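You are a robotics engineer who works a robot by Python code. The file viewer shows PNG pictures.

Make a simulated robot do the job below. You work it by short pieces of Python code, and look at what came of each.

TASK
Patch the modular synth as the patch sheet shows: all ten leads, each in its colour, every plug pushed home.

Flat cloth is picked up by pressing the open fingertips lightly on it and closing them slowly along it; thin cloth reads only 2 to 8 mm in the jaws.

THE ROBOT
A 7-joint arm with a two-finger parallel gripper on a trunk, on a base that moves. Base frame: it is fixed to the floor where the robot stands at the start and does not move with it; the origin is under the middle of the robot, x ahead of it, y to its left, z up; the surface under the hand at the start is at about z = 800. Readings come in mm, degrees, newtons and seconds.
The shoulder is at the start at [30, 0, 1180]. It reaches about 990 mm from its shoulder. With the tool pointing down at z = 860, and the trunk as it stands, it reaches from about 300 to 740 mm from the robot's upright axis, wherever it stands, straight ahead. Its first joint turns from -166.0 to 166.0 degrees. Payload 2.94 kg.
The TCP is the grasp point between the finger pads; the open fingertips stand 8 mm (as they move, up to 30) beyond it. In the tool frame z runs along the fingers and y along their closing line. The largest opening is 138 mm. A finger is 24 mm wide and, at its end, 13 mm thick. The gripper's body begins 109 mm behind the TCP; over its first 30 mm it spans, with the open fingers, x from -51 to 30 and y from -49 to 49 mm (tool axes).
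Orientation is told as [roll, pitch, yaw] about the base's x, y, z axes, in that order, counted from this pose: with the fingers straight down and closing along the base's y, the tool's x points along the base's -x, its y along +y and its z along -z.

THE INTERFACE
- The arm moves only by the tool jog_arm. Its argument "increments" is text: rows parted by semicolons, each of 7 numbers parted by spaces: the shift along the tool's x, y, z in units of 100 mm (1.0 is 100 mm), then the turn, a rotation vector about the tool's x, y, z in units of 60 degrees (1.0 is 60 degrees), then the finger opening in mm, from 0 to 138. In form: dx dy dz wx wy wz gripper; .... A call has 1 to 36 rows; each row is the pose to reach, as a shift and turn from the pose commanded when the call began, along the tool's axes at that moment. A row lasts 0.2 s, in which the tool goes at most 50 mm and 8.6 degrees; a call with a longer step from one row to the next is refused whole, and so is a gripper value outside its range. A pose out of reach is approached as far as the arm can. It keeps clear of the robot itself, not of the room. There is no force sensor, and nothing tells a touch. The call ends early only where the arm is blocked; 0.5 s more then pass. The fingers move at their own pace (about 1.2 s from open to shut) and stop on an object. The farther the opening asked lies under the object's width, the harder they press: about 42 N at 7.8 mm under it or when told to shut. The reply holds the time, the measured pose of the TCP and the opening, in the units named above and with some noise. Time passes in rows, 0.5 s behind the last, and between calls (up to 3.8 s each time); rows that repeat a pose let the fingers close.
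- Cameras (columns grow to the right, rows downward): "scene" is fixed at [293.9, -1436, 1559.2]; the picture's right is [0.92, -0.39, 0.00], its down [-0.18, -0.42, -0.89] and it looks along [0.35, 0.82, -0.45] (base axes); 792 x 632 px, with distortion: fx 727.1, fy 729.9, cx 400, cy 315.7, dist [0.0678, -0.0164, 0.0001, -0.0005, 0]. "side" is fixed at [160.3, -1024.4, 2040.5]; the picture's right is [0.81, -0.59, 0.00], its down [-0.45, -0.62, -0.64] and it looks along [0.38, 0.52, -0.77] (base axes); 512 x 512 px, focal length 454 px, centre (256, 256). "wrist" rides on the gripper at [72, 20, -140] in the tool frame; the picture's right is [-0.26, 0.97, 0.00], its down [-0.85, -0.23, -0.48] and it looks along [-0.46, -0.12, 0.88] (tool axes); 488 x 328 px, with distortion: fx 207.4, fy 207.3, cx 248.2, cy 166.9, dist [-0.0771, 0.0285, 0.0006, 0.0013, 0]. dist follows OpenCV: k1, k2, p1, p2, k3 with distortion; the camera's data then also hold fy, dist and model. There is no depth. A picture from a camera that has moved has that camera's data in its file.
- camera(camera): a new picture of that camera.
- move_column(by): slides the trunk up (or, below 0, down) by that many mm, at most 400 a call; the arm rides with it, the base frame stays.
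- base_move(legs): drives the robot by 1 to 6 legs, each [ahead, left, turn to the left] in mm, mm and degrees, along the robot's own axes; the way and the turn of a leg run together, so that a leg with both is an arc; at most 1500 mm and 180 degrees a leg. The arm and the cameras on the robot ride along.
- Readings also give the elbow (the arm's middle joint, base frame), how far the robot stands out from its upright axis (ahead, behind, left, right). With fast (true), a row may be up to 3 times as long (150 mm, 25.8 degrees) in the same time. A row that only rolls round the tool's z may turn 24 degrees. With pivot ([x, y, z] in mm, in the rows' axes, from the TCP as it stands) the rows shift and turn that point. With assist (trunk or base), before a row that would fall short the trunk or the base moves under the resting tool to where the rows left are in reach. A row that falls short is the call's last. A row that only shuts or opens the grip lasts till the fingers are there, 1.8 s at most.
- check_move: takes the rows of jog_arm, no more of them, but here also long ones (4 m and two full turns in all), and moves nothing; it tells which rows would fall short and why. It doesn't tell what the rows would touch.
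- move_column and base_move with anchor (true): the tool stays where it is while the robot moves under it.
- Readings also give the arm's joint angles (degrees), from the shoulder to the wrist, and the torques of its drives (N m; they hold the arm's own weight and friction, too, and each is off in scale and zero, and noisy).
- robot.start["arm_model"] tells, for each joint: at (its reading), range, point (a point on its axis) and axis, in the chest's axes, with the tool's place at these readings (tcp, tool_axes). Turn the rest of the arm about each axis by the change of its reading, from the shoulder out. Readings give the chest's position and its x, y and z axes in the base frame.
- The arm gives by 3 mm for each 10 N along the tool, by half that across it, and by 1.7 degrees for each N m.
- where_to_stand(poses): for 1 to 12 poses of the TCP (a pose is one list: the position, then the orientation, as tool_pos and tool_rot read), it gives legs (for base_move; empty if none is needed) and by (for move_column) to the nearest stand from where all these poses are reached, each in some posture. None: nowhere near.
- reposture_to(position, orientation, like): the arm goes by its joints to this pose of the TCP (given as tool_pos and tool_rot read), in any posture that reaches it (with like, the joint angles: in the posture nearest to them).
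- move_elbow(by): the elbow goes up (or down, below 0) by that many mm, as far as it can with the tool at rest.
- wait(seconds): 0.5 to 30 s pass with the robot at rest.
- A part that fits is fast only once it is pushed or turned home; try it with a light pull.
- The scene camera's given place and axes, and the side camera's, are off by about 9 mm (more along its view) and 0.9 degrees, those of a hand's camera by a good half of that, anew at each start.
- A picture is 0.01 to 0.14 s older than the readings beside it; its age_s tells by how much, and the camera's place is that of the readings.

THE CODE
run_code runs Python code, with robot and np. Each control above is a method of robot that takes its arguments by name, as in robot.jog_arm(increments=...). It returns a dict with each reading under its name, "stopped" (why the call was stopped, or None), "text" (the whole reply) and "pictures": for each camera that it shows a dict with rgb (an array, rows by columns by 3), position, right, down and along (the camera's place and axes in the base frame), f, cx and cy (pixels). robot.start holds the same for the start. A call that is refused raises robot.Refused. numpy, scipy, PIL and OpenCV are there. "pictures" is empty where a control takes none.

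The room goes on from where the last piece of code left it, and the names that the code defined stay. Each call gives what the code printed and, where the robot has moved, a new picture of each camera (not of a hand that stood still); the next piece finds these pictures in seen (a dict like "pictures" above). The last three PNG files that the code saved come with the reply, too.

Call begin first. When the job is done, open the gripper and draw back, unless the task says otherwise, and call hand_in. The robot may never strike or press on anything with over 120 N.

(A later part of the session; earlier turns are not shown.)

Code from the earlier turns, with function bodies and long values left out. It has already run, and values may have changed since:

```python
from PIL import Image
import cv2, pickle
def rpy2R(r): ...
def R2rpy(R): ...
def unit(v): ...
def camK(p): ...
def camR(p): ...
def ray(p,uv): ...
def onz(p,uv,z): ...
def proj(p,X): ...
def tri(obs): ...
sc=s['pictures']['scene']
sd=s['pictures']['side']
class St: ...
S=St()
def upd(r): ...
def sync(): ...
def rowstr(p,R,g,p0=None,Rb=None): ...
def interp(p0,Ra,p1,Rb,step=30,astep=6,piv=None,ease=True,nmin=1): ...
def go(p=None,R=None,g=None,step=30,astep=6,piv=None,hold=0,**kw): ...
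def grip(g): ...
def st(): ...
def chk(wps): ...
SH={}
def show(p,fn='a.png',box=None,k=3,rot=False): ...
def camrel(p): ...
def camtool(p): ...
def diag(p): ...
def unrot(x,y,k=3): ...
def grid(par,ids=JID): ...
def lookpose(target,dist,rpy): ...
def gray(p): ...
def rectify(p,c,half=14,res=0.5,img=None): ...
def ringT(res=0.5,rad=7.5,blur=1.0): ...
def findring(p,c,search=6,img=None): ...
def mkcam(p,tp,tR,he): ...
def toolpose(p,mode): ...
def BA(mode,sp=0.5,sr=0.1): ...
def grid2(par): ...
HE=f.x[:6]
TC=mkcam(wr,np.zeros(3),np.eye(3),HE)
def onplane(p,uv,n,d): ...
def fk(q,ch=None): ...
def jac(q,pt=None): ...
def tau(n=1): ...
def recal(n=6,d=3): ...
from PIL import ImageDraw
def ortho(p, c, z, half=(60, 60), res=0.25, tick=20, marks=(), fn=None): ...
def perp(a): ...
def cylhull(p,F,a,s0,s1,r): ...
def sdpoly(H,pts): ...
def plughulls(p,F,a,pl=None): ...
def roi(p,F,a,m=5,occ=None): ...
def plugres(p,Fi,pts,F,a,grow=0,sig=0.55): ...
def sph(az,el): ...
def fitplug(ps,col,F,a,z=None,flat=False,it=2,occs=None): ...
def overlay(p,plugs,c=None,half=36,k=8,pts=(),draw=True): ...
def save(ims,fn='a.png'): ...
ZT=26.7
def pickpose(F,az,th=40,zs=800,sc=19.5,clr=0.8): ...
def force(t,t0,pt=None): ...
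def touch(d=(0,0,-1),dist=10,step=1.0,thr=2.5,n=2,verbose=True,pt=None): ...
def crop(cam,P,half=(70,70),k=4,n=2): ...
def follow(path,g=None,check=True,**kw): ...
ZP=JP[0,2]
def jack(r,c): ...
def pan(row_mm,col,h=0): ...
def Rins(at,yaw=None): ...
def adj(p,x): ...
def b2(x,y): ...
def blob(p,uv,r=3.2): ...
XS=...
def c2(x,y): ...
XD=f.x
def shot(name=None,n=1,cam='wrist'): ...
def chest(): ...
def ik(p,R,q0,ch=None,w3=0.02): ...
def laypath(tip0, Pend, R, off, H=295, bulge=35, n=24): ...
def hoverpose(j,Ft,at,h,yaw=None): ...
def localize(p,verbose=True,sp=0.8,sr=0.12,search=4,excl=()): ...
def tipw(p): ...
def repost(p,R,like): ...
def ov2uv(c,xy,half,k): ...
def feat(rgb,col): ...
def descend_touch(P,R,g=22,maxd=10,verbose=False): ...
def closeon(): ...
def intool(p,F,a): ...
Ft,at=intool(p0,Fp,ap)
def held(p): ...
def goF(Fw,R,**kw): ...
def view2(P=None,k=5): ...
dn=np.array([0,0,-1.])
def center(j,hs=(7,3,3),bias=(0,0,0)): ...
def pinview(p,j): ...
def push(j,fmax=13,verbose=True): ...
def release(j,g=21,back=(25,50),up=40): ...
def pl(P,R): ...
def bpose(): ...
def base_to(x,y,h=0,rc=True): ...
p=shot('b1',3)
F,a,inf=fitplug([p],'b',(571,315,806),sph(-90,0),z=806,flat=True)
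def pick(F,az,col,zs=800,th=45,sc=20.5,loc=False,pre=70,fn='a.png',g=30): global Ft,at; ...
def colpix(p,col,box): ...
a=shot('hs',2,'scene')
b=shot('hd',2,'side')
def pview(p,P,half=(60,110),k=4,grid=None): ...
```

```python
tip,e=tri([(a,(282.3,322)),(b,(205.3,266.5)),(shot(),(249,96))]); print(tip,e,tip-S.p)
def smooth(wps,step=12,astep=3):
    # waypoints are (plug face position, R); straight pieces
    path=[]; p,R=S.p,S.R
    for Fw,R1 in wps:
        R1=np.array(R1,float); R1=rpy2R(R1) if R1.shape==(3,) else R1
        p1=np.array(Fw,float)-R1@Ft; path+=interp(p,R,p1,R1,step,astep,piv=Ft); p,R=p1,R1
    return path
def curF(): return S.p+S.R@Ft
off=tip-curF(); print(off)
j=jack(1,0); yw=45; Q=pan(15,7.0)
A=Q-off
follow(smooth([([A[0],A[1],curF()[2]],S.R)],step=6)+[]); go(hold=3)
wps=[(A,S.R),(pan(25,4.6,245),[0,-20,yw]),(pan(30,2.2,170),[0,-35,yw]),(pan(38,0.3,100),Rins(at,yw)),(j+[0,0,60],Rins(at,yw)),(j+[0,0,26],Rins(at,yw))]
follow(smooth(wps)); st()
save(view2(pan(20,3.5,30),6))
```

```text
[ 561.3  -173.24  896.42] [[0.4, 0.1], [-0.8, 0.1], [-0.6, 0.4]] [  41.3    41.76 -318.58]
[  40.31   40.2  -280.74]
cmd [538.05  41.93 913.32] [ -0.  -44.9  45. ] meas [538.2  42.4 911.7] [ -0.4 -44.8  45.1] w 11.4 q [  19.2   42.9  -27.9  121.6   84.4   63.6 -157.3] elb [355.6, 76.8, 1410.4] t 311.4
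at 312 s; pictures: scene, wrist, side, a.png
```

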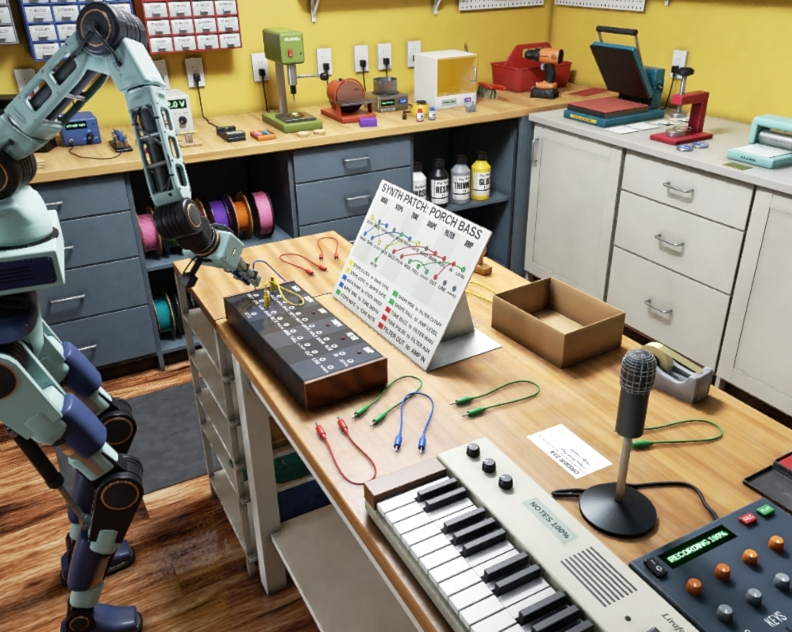

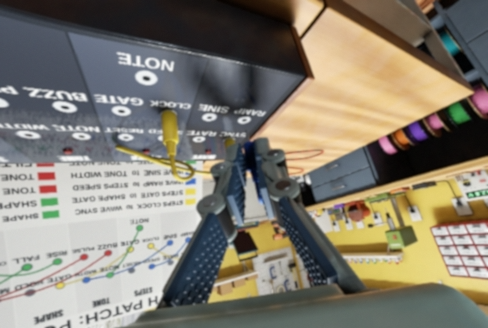

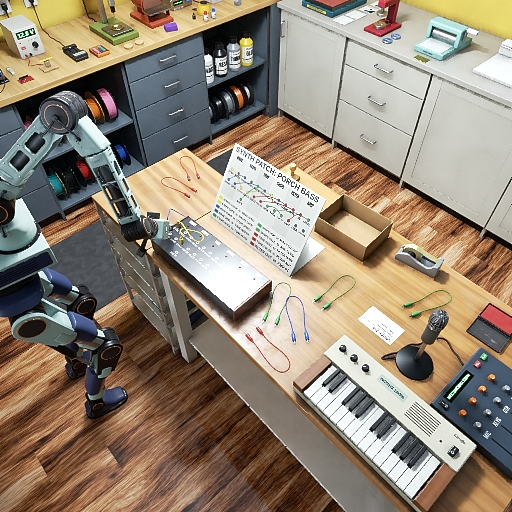

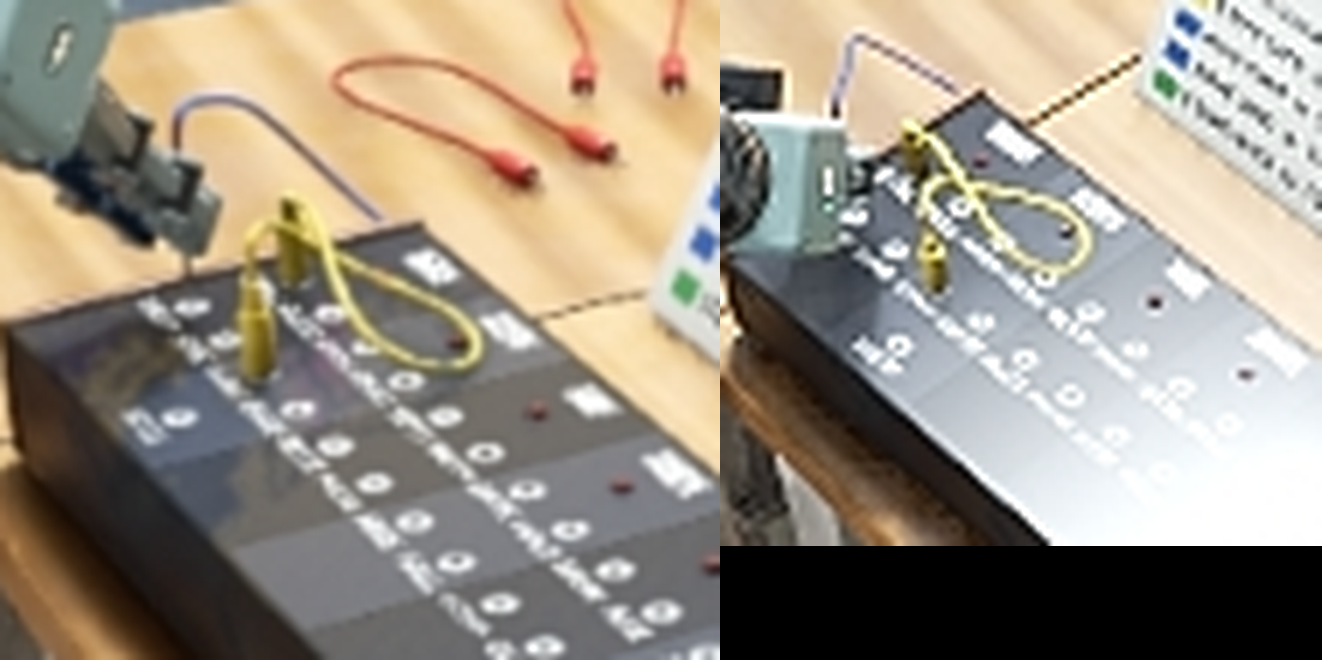

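```python
follow(smooth([(j+[0,10,90],Rins(at,45)),([620,110,1060],[0,-25,30]),([640,110,1200],[0,-10,10])]))
v=view2(pan(0,0,100),5)
follow(smooth([([620,0,1230],[0,-10,-20]),([560,-130,1200],[0,-10,-55])])); go(hold=4); upd(robot.wait(seconds=2)); st()
a=shot('hs',2,'scene'); b=shot('hd',2,'side')
save(v,'a.png'); save([pview(a,[550,-150,1040]),pview(b,[550,-150,1040],(50,70),6)],'b.png')
```

```text
cmd [ 558.64 -128.75 1237.84] [ -0. -10. -55.] meas [ 558.7 -127.8 1237.7] [ -0.2 -10.2 -54.8] w 11.4 q [ -8.5  31.1 -66.1  74.7  27.9  81.3   1.5] elb [310.9, 181.5, 1467.2] t 329.1
at 329 s; pictures: scene, wrist, side, a.png, b.png
```

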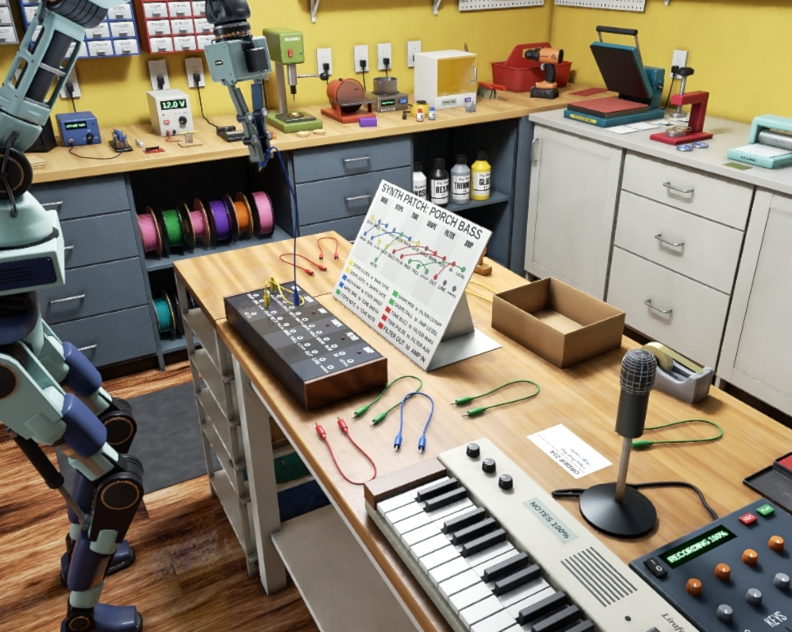

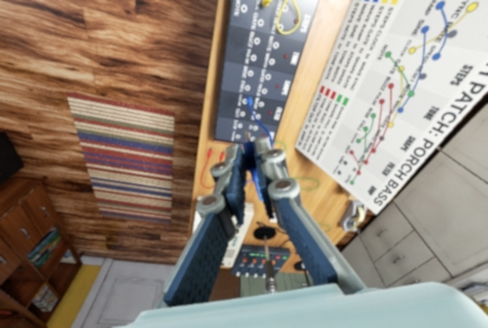

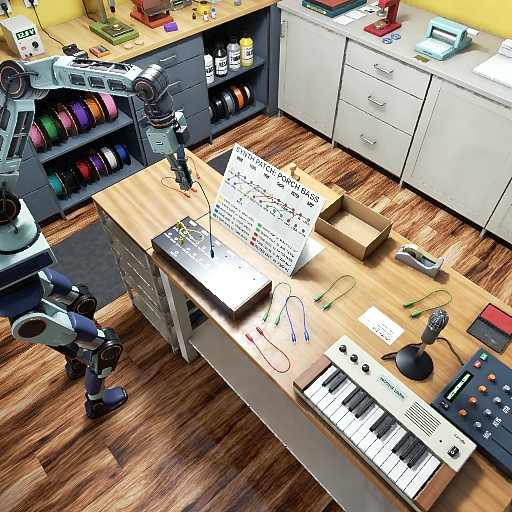

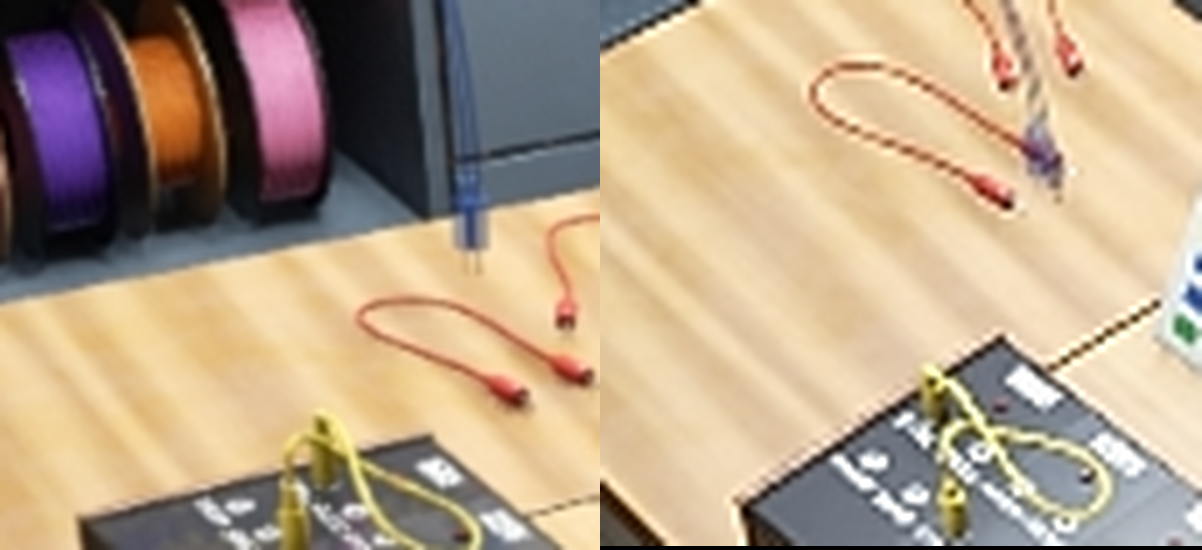

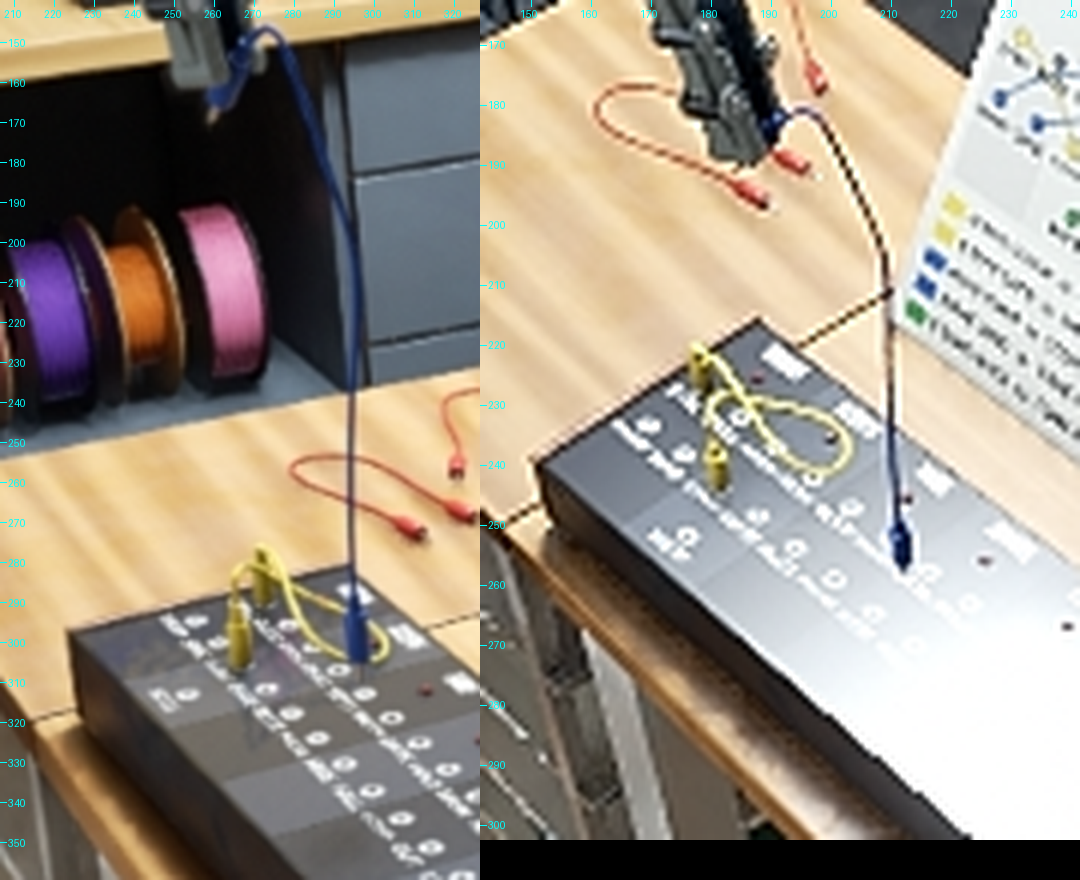

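```python
tip,e=tri([(a,(296.8,310)),(b,(212.5,258.5))]); off=tip-curF(); print(tip,e,off)
Q=pan(68,5.4); A=Q-off
follow(smooth([([A[0],A[1],curF()[2]],S.R)],step=6)); go(hold=3)
def sup(row,col,h,pitch,yaw,d): return (pan(row,col,h)-sph(yaw,0)*d,[0,pitch,yaw])
j=jack(1,0); yw=9
wps=[(A,S.R),sup(10,4.2,232,-12,-50,52),sup(-25,2.8,180,-25,-30,45),sup(-12,1.2,125,-38,-5,35),(j+[5,0,80],Rins(at,yw))]
ims=[]
for w in wps[:2]: follow(smooth([w]))
ims.append(crop('scene',pan(20,3.5,60),(60,60),5,1))
follow(smooth(wps[2:4])); ims.append(crop('scene',pan(20,3.5,60),(60,60),5,1))
follow(smooth(wps[4:]+[(j+[0,0,24],Rins(at,yw))],step=8)); upd(robot.wait(seconds=1)); st()
save(ims,'a.png'); save(view2(pan(20,3.5,30),6),'b.png')
```

```text
[ 591.23 -176.73  918.8 ] [[0.3, -0.1], [-0.2, 0.1]] [  31.23  -46.73 -281.2 ]
cmd [531.35  54.55 911.32] [ -0.  -44.9   9. ] meas [531.6  54.7 909.7] [ -0.1 -44.8   9.2] w 11.4 q [  16.6   34.5  -18.3  143.2  130.5   49.5 -166.8] elb [326.7, 107.3, 1444.2] t 345.7
at 346 s; pictures: scene, wrist, side, a.png, b.png
```

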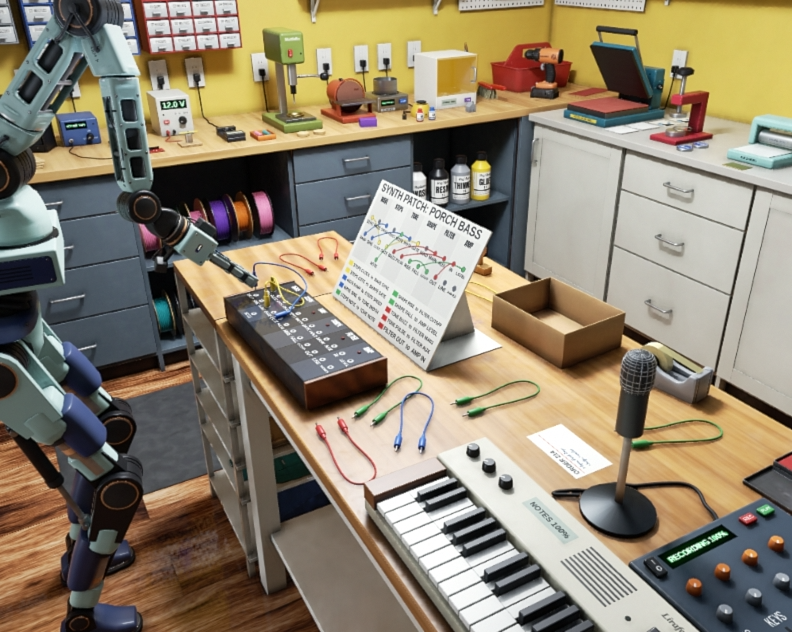

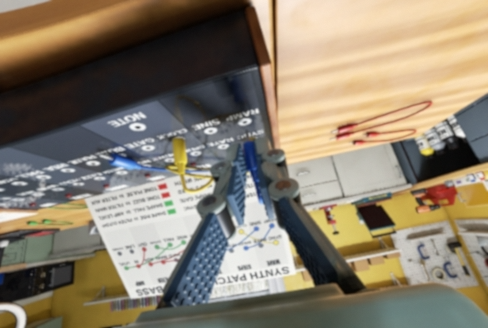

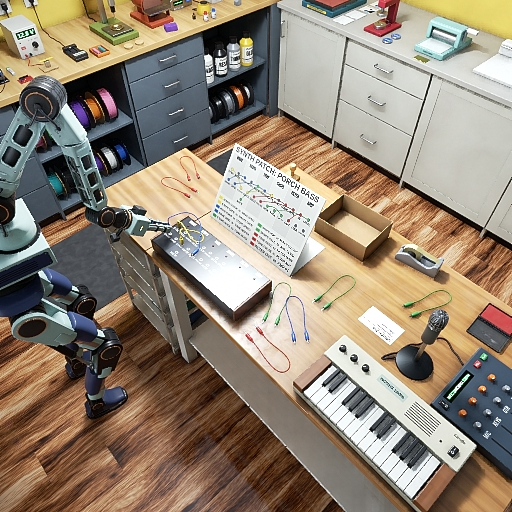

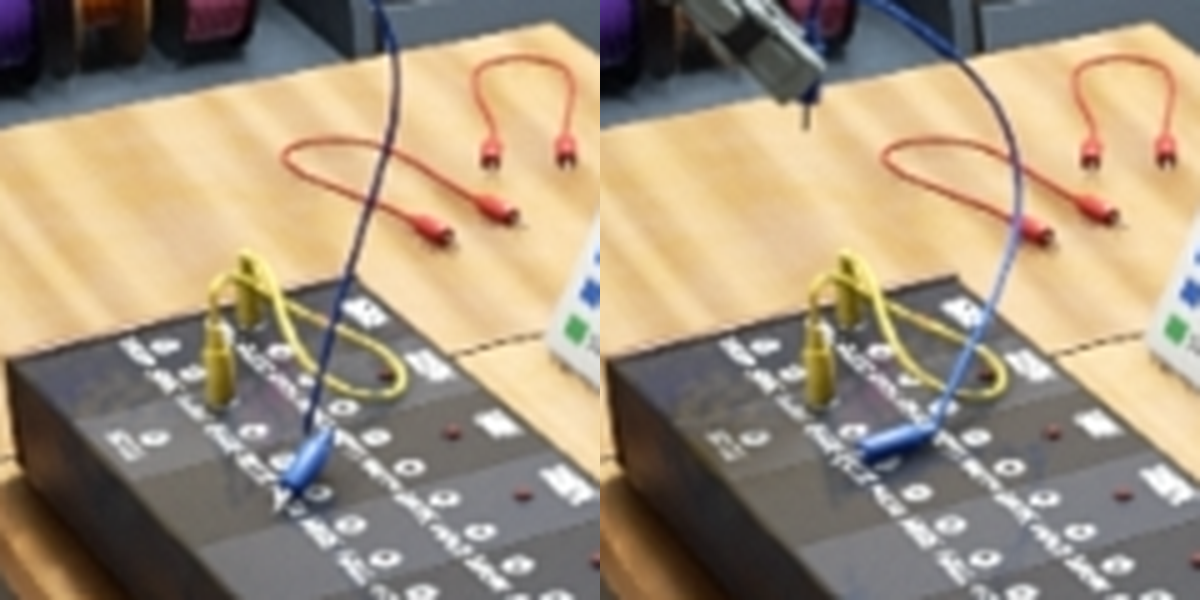

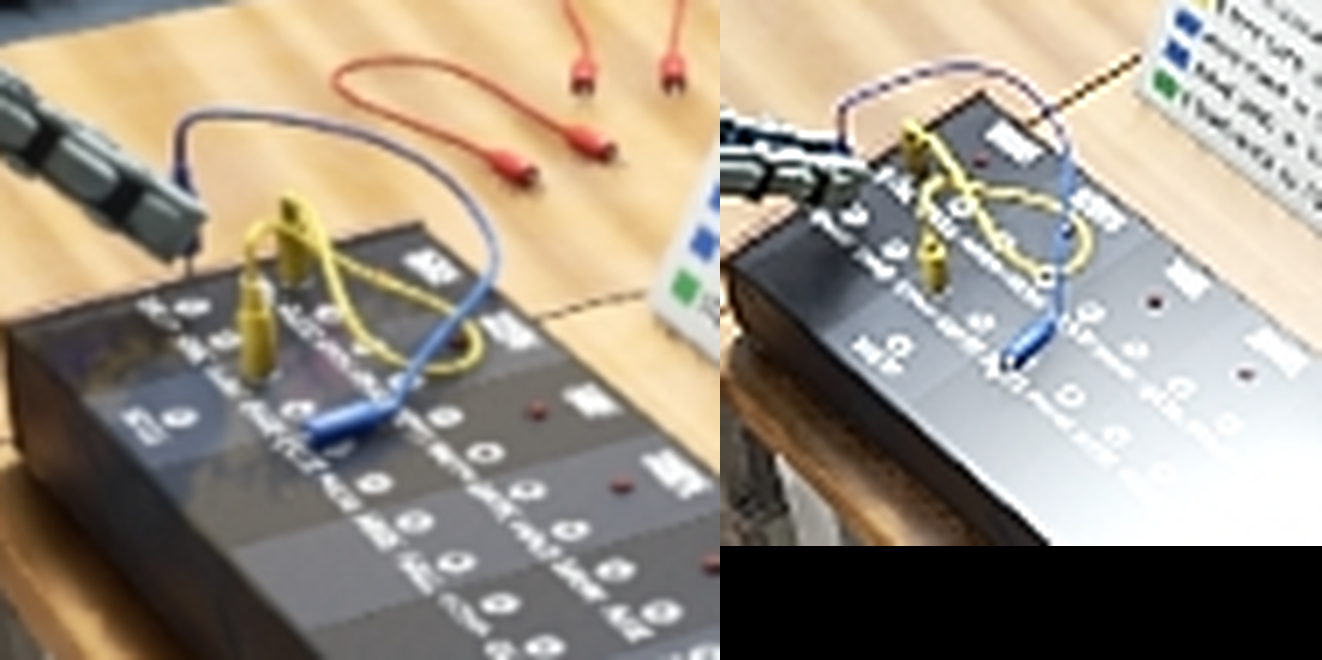

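```python
print(chk([(S.p+[0,0,-38],S.R)]))
p=center(j); save(pinview(p,j),'a.png')
ok=push(j)
if ok:
    grip(21); go(S.p-S.R[:,2]*25+[0,0,3],step=8); p=localize(shot('in1',3),False); st()
    save([overlay(p,[(j,dn)],half=30,k=7),overlay(p,[(j,dn)],half=30,k=7,draw=False)]+view2(pan(20,3,30),k=5),'b.png')
```

```text
every row is in reach
loc 3 rings [-0.23 -0.68 -0.62 -0.02  0.04  0.01] rms px 0.02
tip-j [ 0.39 -0.42  3.39] axis [-0. -0. -1.]
2.5 tip [ 0.64 -0.45  1.14] F [-0.84  0.1   0.95]
4.0 tip [ 0.16 -0.37 -0.68] F [ 0.81 -0.61  0.83]
5.5 tip [-0.17 -0.16 -1.65] F [ 1.34 -0.41  0.74]
localize: too few rings 1
7.0 tip [ 0.69  0.51 -2.48] F [ 0.72 -0.06  2.53]
8.5 tip [ 0.11 -0.35 -4.76] F [1.1  0.46 1.66]
10.0 tip [ 0.08 -0.34 -6.  ] F [2.06 0.27 1.61]
11.5 tip [ 0.16 -0.37 -6.77] F [ 0.99 -0.73  4.08]
localize: too few rings 1
13.0 tip [ 0.3  -0.15 -8.49] F [ 1.36 -0.55  4.7 ]
localize: too few rings 1
14.5 tip [ 0.57  0.14 -9.23] F [1.52 0.72 6.72]
localize: too few rings 1
16.0 tip [  0.24   0.49 -11.21] F [1.46 0.71 5.72]
17.5 tip [ -0.22  -0.21 -12.25] F [0.18 1.61 5.64]
19.0 tip [ -0.1   -0.27 -12.37] F [1.38 0.79 8.34]
20.5 tip [ -0.18  -0.25 -12.32] F [ 1.25  0.97 10.39]
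localize: too few rings 1
22.0 tip [ -0.6    0.06 -12.12] F [-0.84  1.27 15.17]
NOT HOME? [ -0.6    0.06 -12.12] [-0.84  1.27 15.17] w 11.4
at 365 s; pictures: scene, wrist, side, a.png
```

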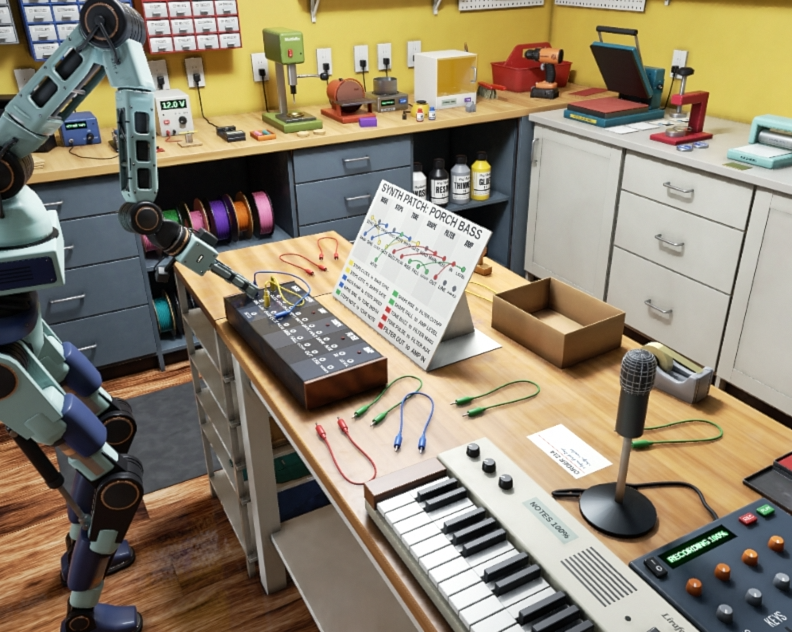

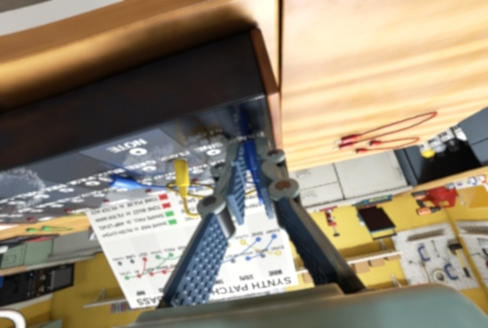

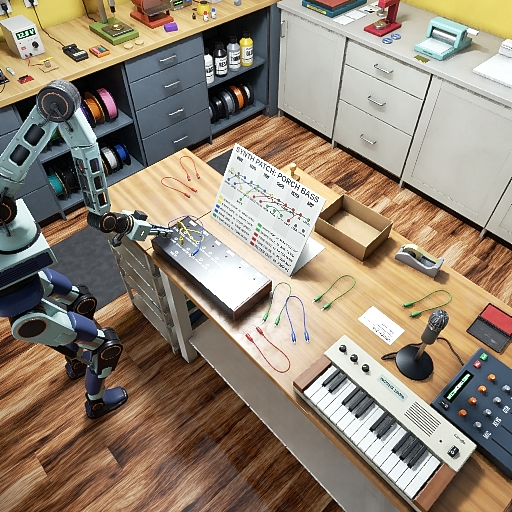

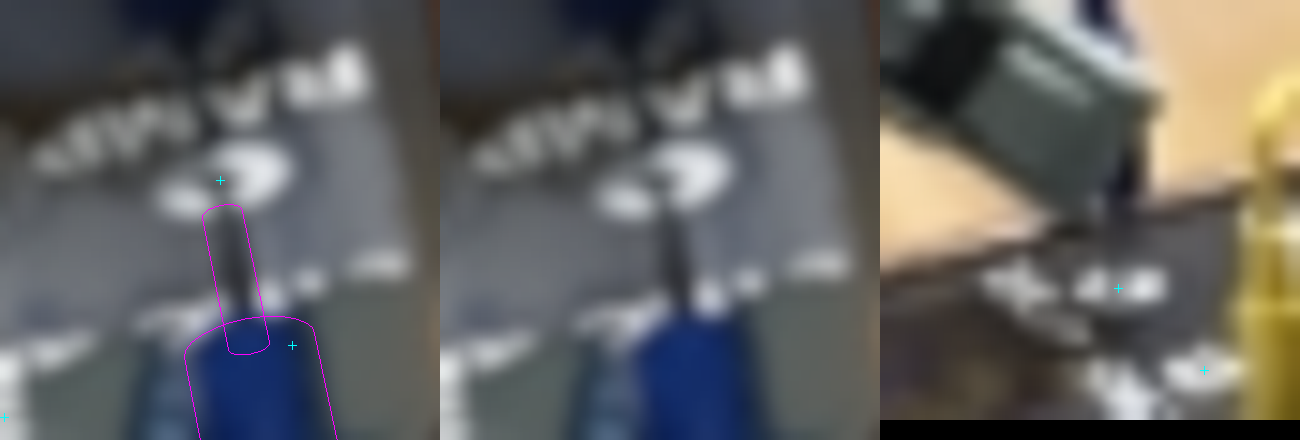

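```python
grip(21); go(S.p-S.R[:,2]*22+[0,0,6],step=8); p=localize(shot('in1',3),False); st()
im=[overlay(p,[(j,dn)],half=30,k=7),overlay(p,[(j,dn)],half=30,k=7,draw=False)]
go(S.p+[0,0,70],step=15); go([540,20,1060],[0,-15,9])
base_to(100,-30)
go([610,-90,975],[0,5,9],g=100); p=localize(shot('f1',3)); st()
save(im+[ortho(p,(590,-50),ZP+6,(70,100),0.25,20)])
```

```text
cmd [516.29  52.39 911.02] [ -0.  -44.9   9. ] meas [516.3  52.5 910.1] [ -0.1 -44.8   9.1] w 20.7 q [   9.6   36.4  -27.7  145.1  128.4   55.4 -164.1] elb [342.0, 128.7, 1436.8] t 366.5
base [103.9 -28.3   0.3] None out [483.0, 283.0, 283.0, 283.0]
recal [ 0.33 -0.58  0.66] [-0.18 -0.02 -0.05]
loc 14 rings [-0.1  -0.67 -0.2  -0.01 -0.02 -0.03] rms px 0.07
cmd [610. -90. 975.] [0. 5. 9.] meas [609.6 -88.6 975. ] [-0.1  5.1  8.7] w 99.8 q [-20.1  37.1 -35.3  99.3  22.6  56.2 -33. ] elb [363.2, 31.6, 1436.3] t 376.5
at 377 s; pictures: scene, wrist, side, a.png
```

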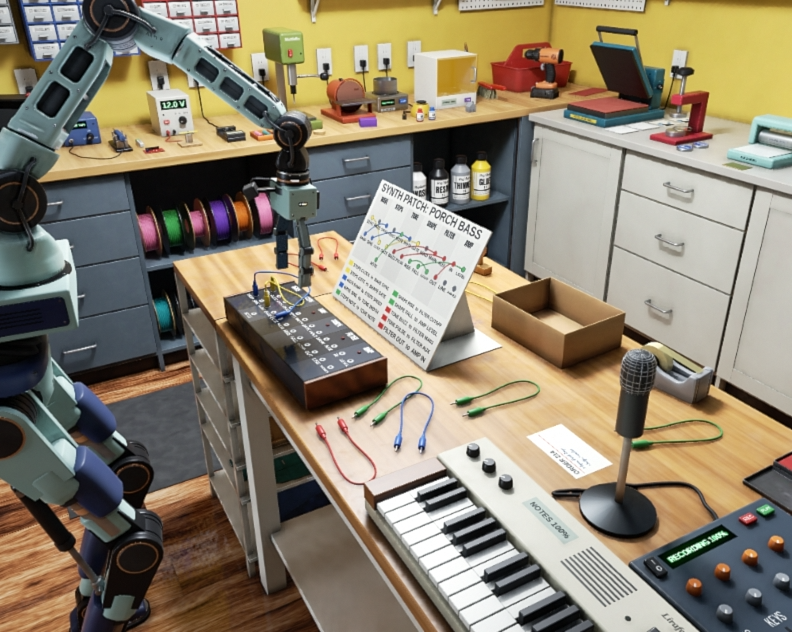

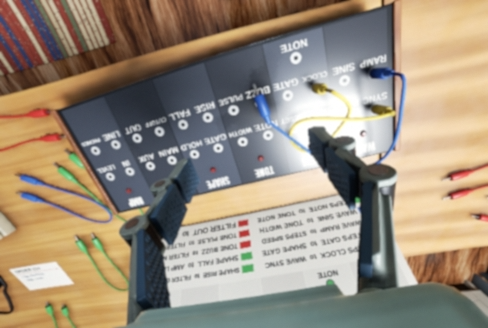

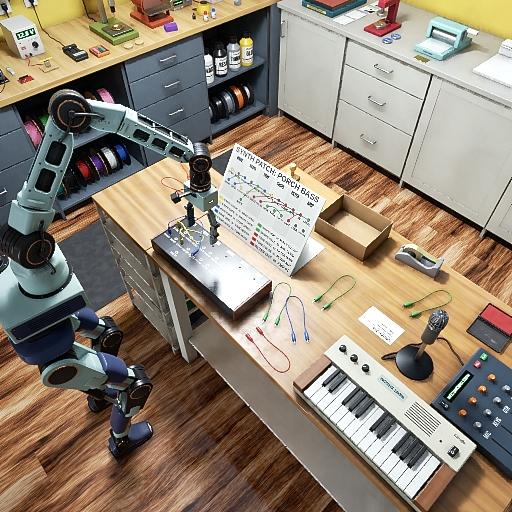

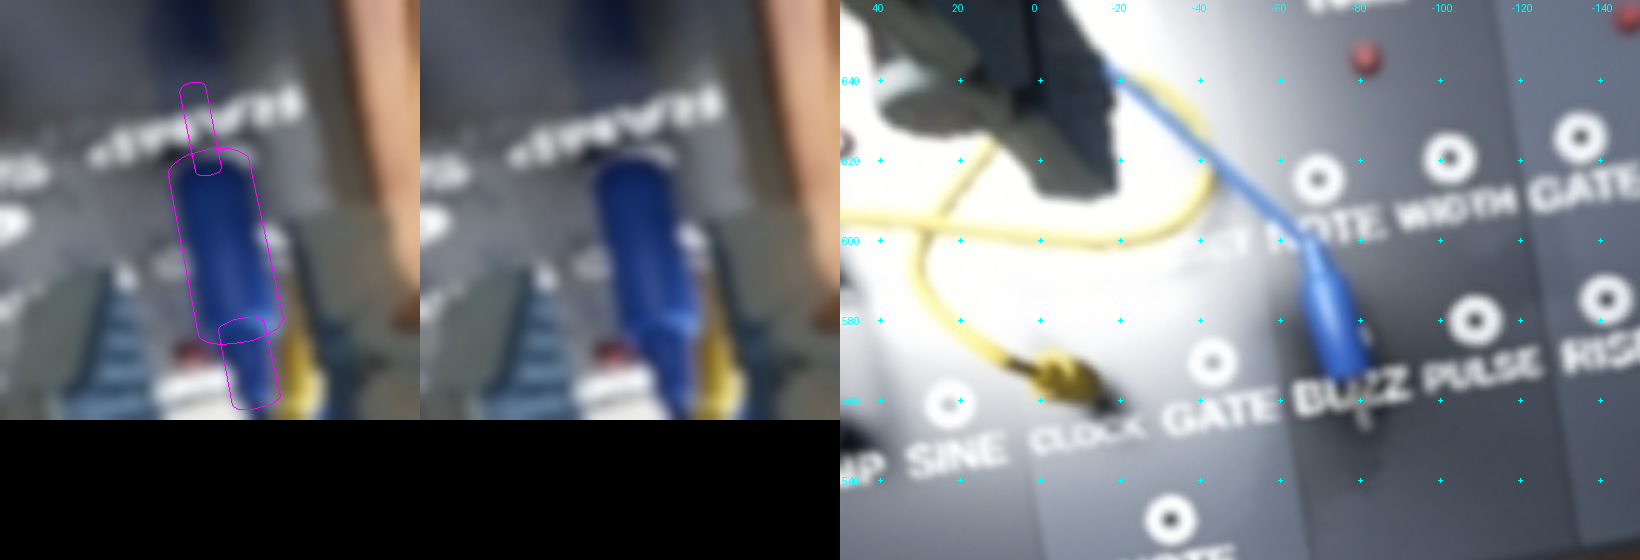

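```python
scC=adj(sc,XS); sdC=adj(sd,XD)
def cal(p): 
    return p if 'ep' in p else mkcam(p,*toolpose(p,'avg'),HE)
sw=cal(SH['sheet']); a3=lambda x,y:(330+(x+.5)/6-.5,170+(y+.5)/6-.5)
TR_,e1=tri([(scC,a3(975,372)),(sw,unrot(990,155)),(sdC,c2(862,276))]); BR_,e2=tri([(scC,a3(580,1205)),(sw,unrot(1102,688))]); BL_,e3=tri([(scC,a3(14,757)),(sw,unrot(334,832))]); TL_,e4=tri([(scC,a3(316,56)),(sdC,c2(546,82))])
print(TR_,e1,BR_,e2,BL_,e3,TL_,e4)
su=unit(BL_-BR_); sv=unit((TR_-BR_)-su*((TR_-BR_)@su)); sn=np.cross(su,sv); sW=np.linalg.norm(BL_-BR_); sH=np.linalg.norm(TR_-BR_); print(su,sv,sn,sW,sH)
def d_sheet(P):
    d=P-BR_; a=np.clip(d@su,0,sW); b=np.clip(d@sv,0,sH); return np.linalg.norm(d-np.outer(a,su)-np.outer(b,sv),axis=1)
MIC=onz(scC,(618,510),810); MT,e=tri([(scC,(640,350)),(sdC,c2(1258,668))]); print('mic',MIC,MT,e)
def d_mic(P):
    t=np.clip((P-MIC)@unit(MT-MIC),0,np.linalg.norm(MT-MIC)); return np.linalg.norm(P-MIC-np.outer(t,unit(MT-MIC)),axis=1)-30
def handpts(p,R):
    pts=[(x,y,z,3) for x in(-51,30) for y in(-49,0,49) for z in(-109,-140,-185)]+[(74,18,-145,22),(0,0,-200,45),(0,0,-272,62),(0,0,-60,30)]
    A=np.array(pts,float); return p+A[:,:3]@R.T,A[:,3]
def armpts(q,ch=None):
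    p,R,pts,_=fk(q,ch); H,r=handpts(p,R)
    L=[pts[1]+(pts[3]-pts[1])*t for t in np.linspace(.3,1,6)]+[pts[3]+(pts[5]-pts[3])*t for t in np.linspace(0,1,8)]
    return np.vstack([H,L]),np.r_[r,[62]*len(L)]
def clear(p,R,q0=None):
    q,e=ik(p,R,S.q if q0 is None else q0); P,r=armpts(q)
    return dict(q=q.round(),e=round(e,1),sheet=round((d_sheet(P)-r).min()),mic=round((d_mic(P)-r).min()),zmin=round((P[:,2]-r).min()))
F,a,inf=fitplug([p],'b',(566,-77,0),sph(-161,0),z=ZP+6,flat=True); print(F,inf)
P,R=pickpose(F,inf['az'],45,ZP,20.5); print(P,clear(P,R),clear(P+[0,0,70],R)); print(chk([(P+[0,0,70],R),(P,R)]))
```

```text
[ 955.29 -293.14 1064.86] [[-0.2, -0.4], [0.4, 0.0], [0.2, 0.3]] [ 806.69 -316.01  803.3 ] [[-0.4, 0.5], [0.3, 0.8]] [745.18 101.29 799.79] [[0.3, -0.3], [0.1, -0.6]] [ 889.16  114.56 1067.29] [[0.2, -0.1], [-0.1, 0.1]]
[-0.15  0.99 -0.01] [0.49 0.08 0.87] [ 0.86  0.12 -0.5 ] 421.8279734262429 301.69311906812874
mic [ 899.46 -794.35  810.  ] [ 909.27 -777.2  1065.89] [[-1.8, 0.8], [0.9, -0.4]]
[566.3  -77.35 863.31] {'rms': 0.168, 'grow': 0.71, 'az': -162.9, 'el': 0.0}
[595.83 -68.26 885.48] {'q': array([ -2.,  69.,  -0.,  58., -11.,  97., -12.]), 'e': np.float64(0.0), 'sheet': 61, 'mic': 684, 'zmin': 898} {'q': array([ -2.,  62.,  -0.,  60., -11., 102., -13.]), 'e': np.float64(0.0), 'sheet': 96, 'mic': 688, 'zmin': 968}
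every row is in reach
at 377 s; pictures: scene, wrist, side
```

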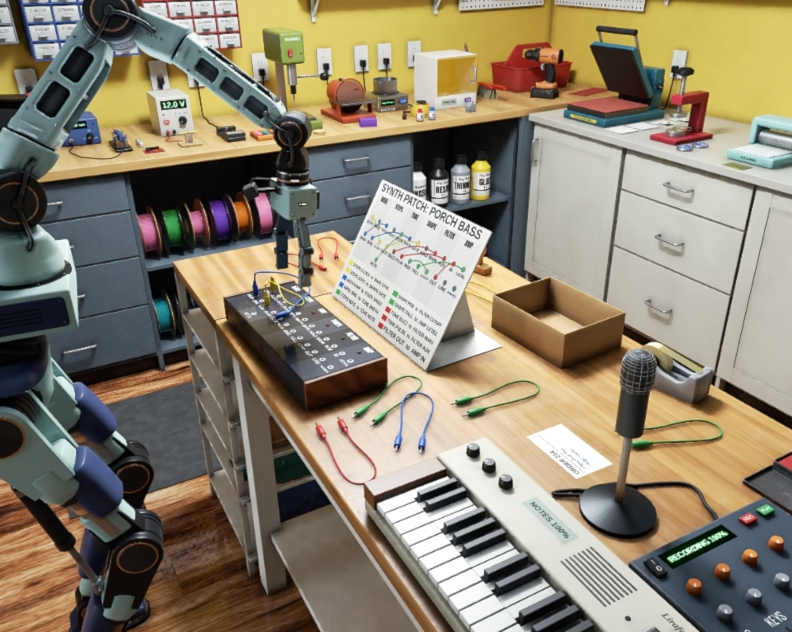

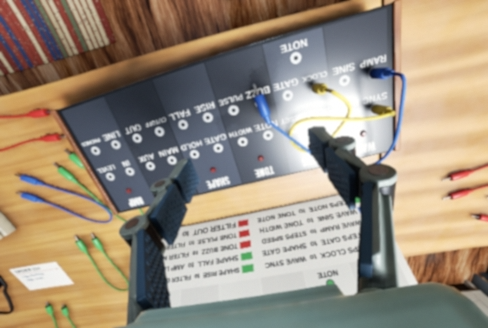

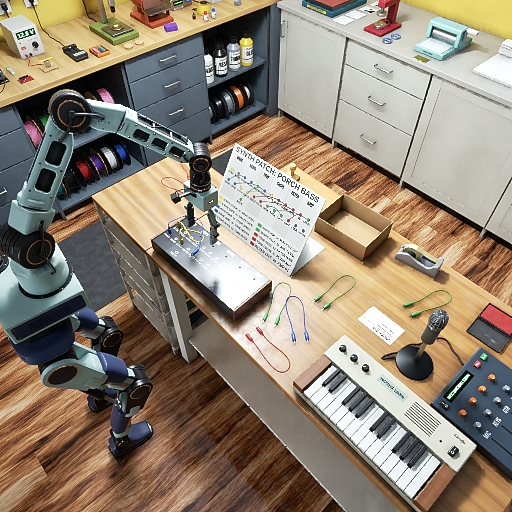

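```python
_feat3=feat
def feat(rgb,col):
    if col=='B':
        f=rgb.astype(np.float32); return np.clip(((f[...,2]-f[...,0])/(f.sum(2)+60)-0.09)/0.14,0,1)
    return _feat3(rgb,col)
go([590,-110,960],[0,-15,60]); go([580,-85,925],[0,-40,100],g=80,step=15); pb=localize(shot('f2',3)); st()
F2,a2,inf2=fitplug([p,pb],'B',F,a); print(F2,inf2)
save([overlay(x,[(F2,a2)],half=28,k=9) for x in (p,pb)]+[overlay(pb,[(F2,a2)],half=28,k=9,draw=False)])
```

```text
loc 6 rings [-0.08 -0.79 -0.94  0.23  0.04  0.09] rms px 0.06
cmd [580. -85. 925.] [  0. -40. 100.] meas [579.7 -83.6 925.7] [  0.1 -40.5  99.9] w 80.4 q [  25.3   47.1    0.1   94.6   34.4   68.6 -147. ] elb [388.3, -153.6, 1382.6] t 381.0
[566.34 -77.26 863.25] {'rms': 0.246, 'grow': -0.46, 'az': -163.6, 'el': 3.6}
at 381 s; pictures: scene, wrist, side, a.png
```

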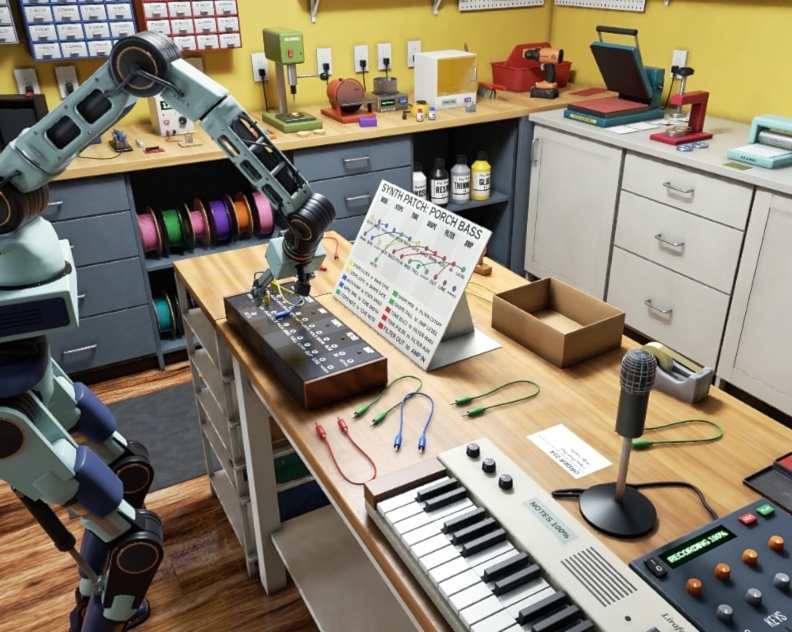

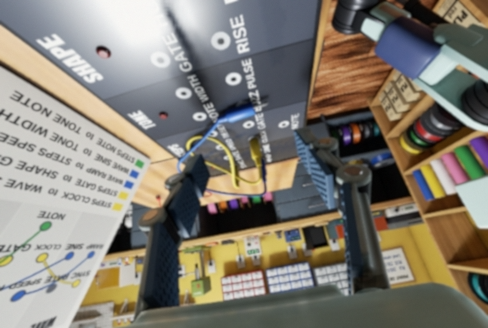

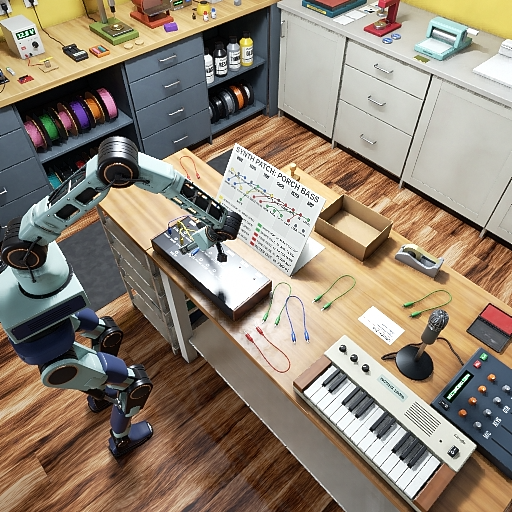

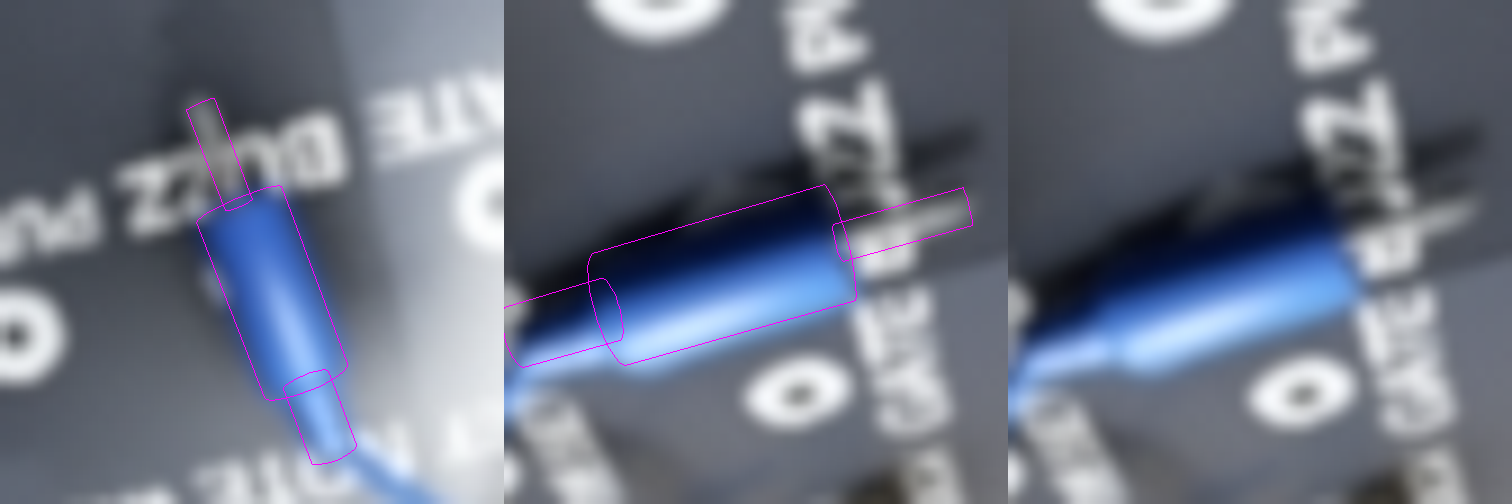

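```python
go([580,-95,990],[0,-15,70],g=30); go([595,-70,990],[0,10,17])
pick((566.3,-77.3),-163,'B',zs=ZP,loc=True); st()
```

```text
hover fit [566.98 -77.73 863.31] {'rms': 0.171, 'grow': 0.99, 'az': -161.8, 'el': 0.0}
touch True 2.4 z-P 0.7
pre fit [567.57 -76.94 863.31] {'rms': 0.24, 'grow': 1.57, 'az': -162.6, 'el': 0.0}
in tool [ 4.78  0.25 37.9 ] [0.7  0.   0.71] theta 44.8 raw [ 4.78  0.88 37.9 ] [0.7  0.01 0.71]
offset from corner 4.02
width 11.7
Ft [ 4.87  0.4  37.67] w 11.7
cmd [596.   -68.48 916.7 ] [ 0.  45.  18.2] meas [593.9 -68.  917.1] [ 0.2 45.1 18.1] w 11.7 q [-16.   69.5 -29.6  59.1  10.6  98.4 -27.2] elb [467.2, 49.3, 1267.5] t 397.8
at 398 s; pictures: scene, wrist, side, a.png
```

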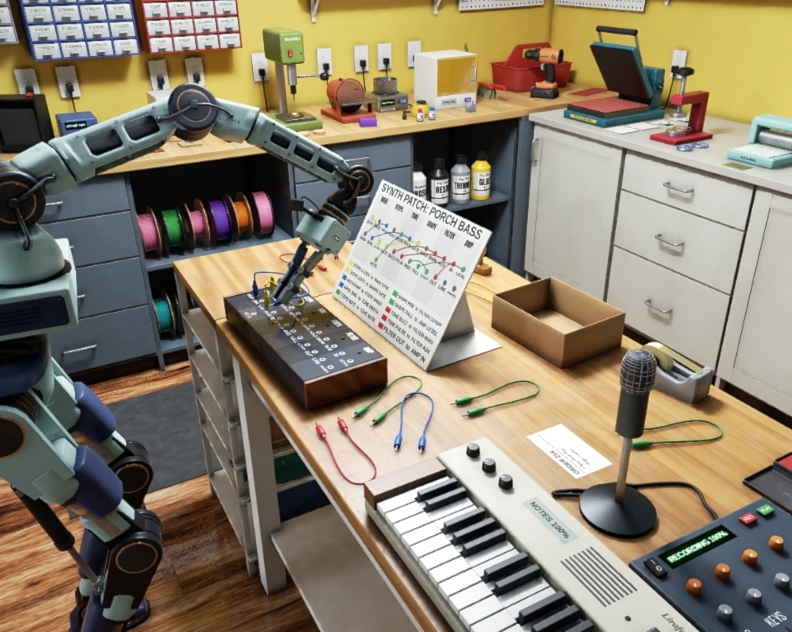

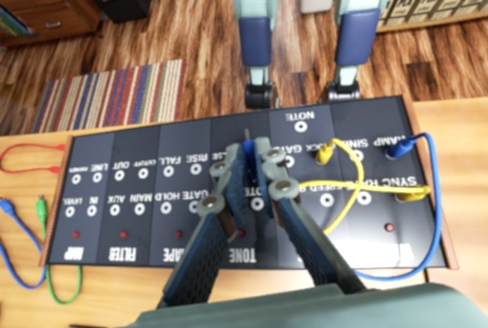

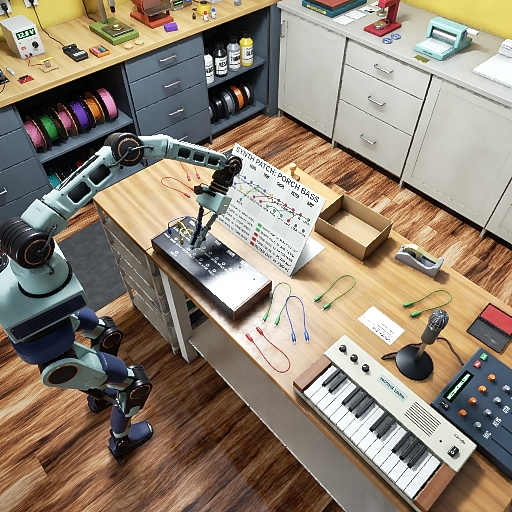

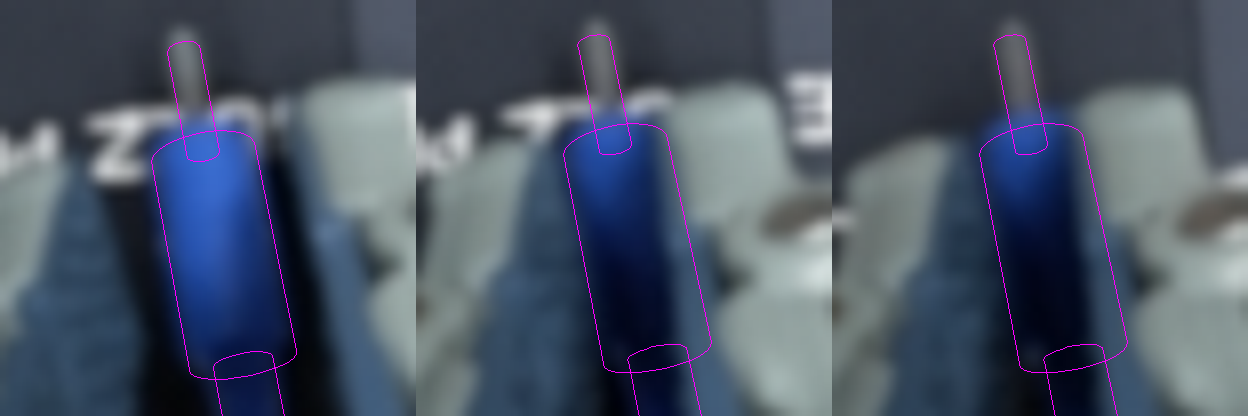

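```python
Ft=Ft+at*1.5
j=jack(0,2); yw=68
follow(smooth([(pan(45,4,90),[0,15,25]),(pan(40,4,110),[0,-30,50]),(pan(34,3.4,70),Rins(at,yw)),(pan(34,3.2,18),Rins(at,yw))]))
v0=view2(pan(20,2,30),5); w0=shot()
follow(smooth([(pan(22,2.4,18),Rins(at,yw)),(pan(-6,1.95,18),Rins(at,yw)),(j+[0,0,20],Rins(at,yw))],step=5)); st()
w1=localize(shot(None,2))
def wv(p,k=3,box=(130,50,370,220)): return cv2.resize(p['rgb'][box[1]:box[3],box[0]:box[2]][::-1,::-1],None,fx=k,fy=k,interpolation=cv2.INTER_CUBIC)
save([wv(w0),wv(w1)],'a.png'); save([v0[0]]+view2(pan(20,2,30),5),'b.png')
```

```text
cmd [598.01 -23.54 908.98] [  0.   -44.78  68.  ] meas [596.2 -23.  909.1] [ -0.  -44.7  67.9] w 11.7 q [  22.5   41.7   -0.8  115.9   68.5   49.8 -150.2] elb [372.4, -135.0, 1414.0] t 410.2
loc 8 rings [ 0.65 -0.71 -0.29  0.02  0.09  0.05] rms px 0.19
at 410 s; pictures: scene, wrist, side, a.png, b.png
```

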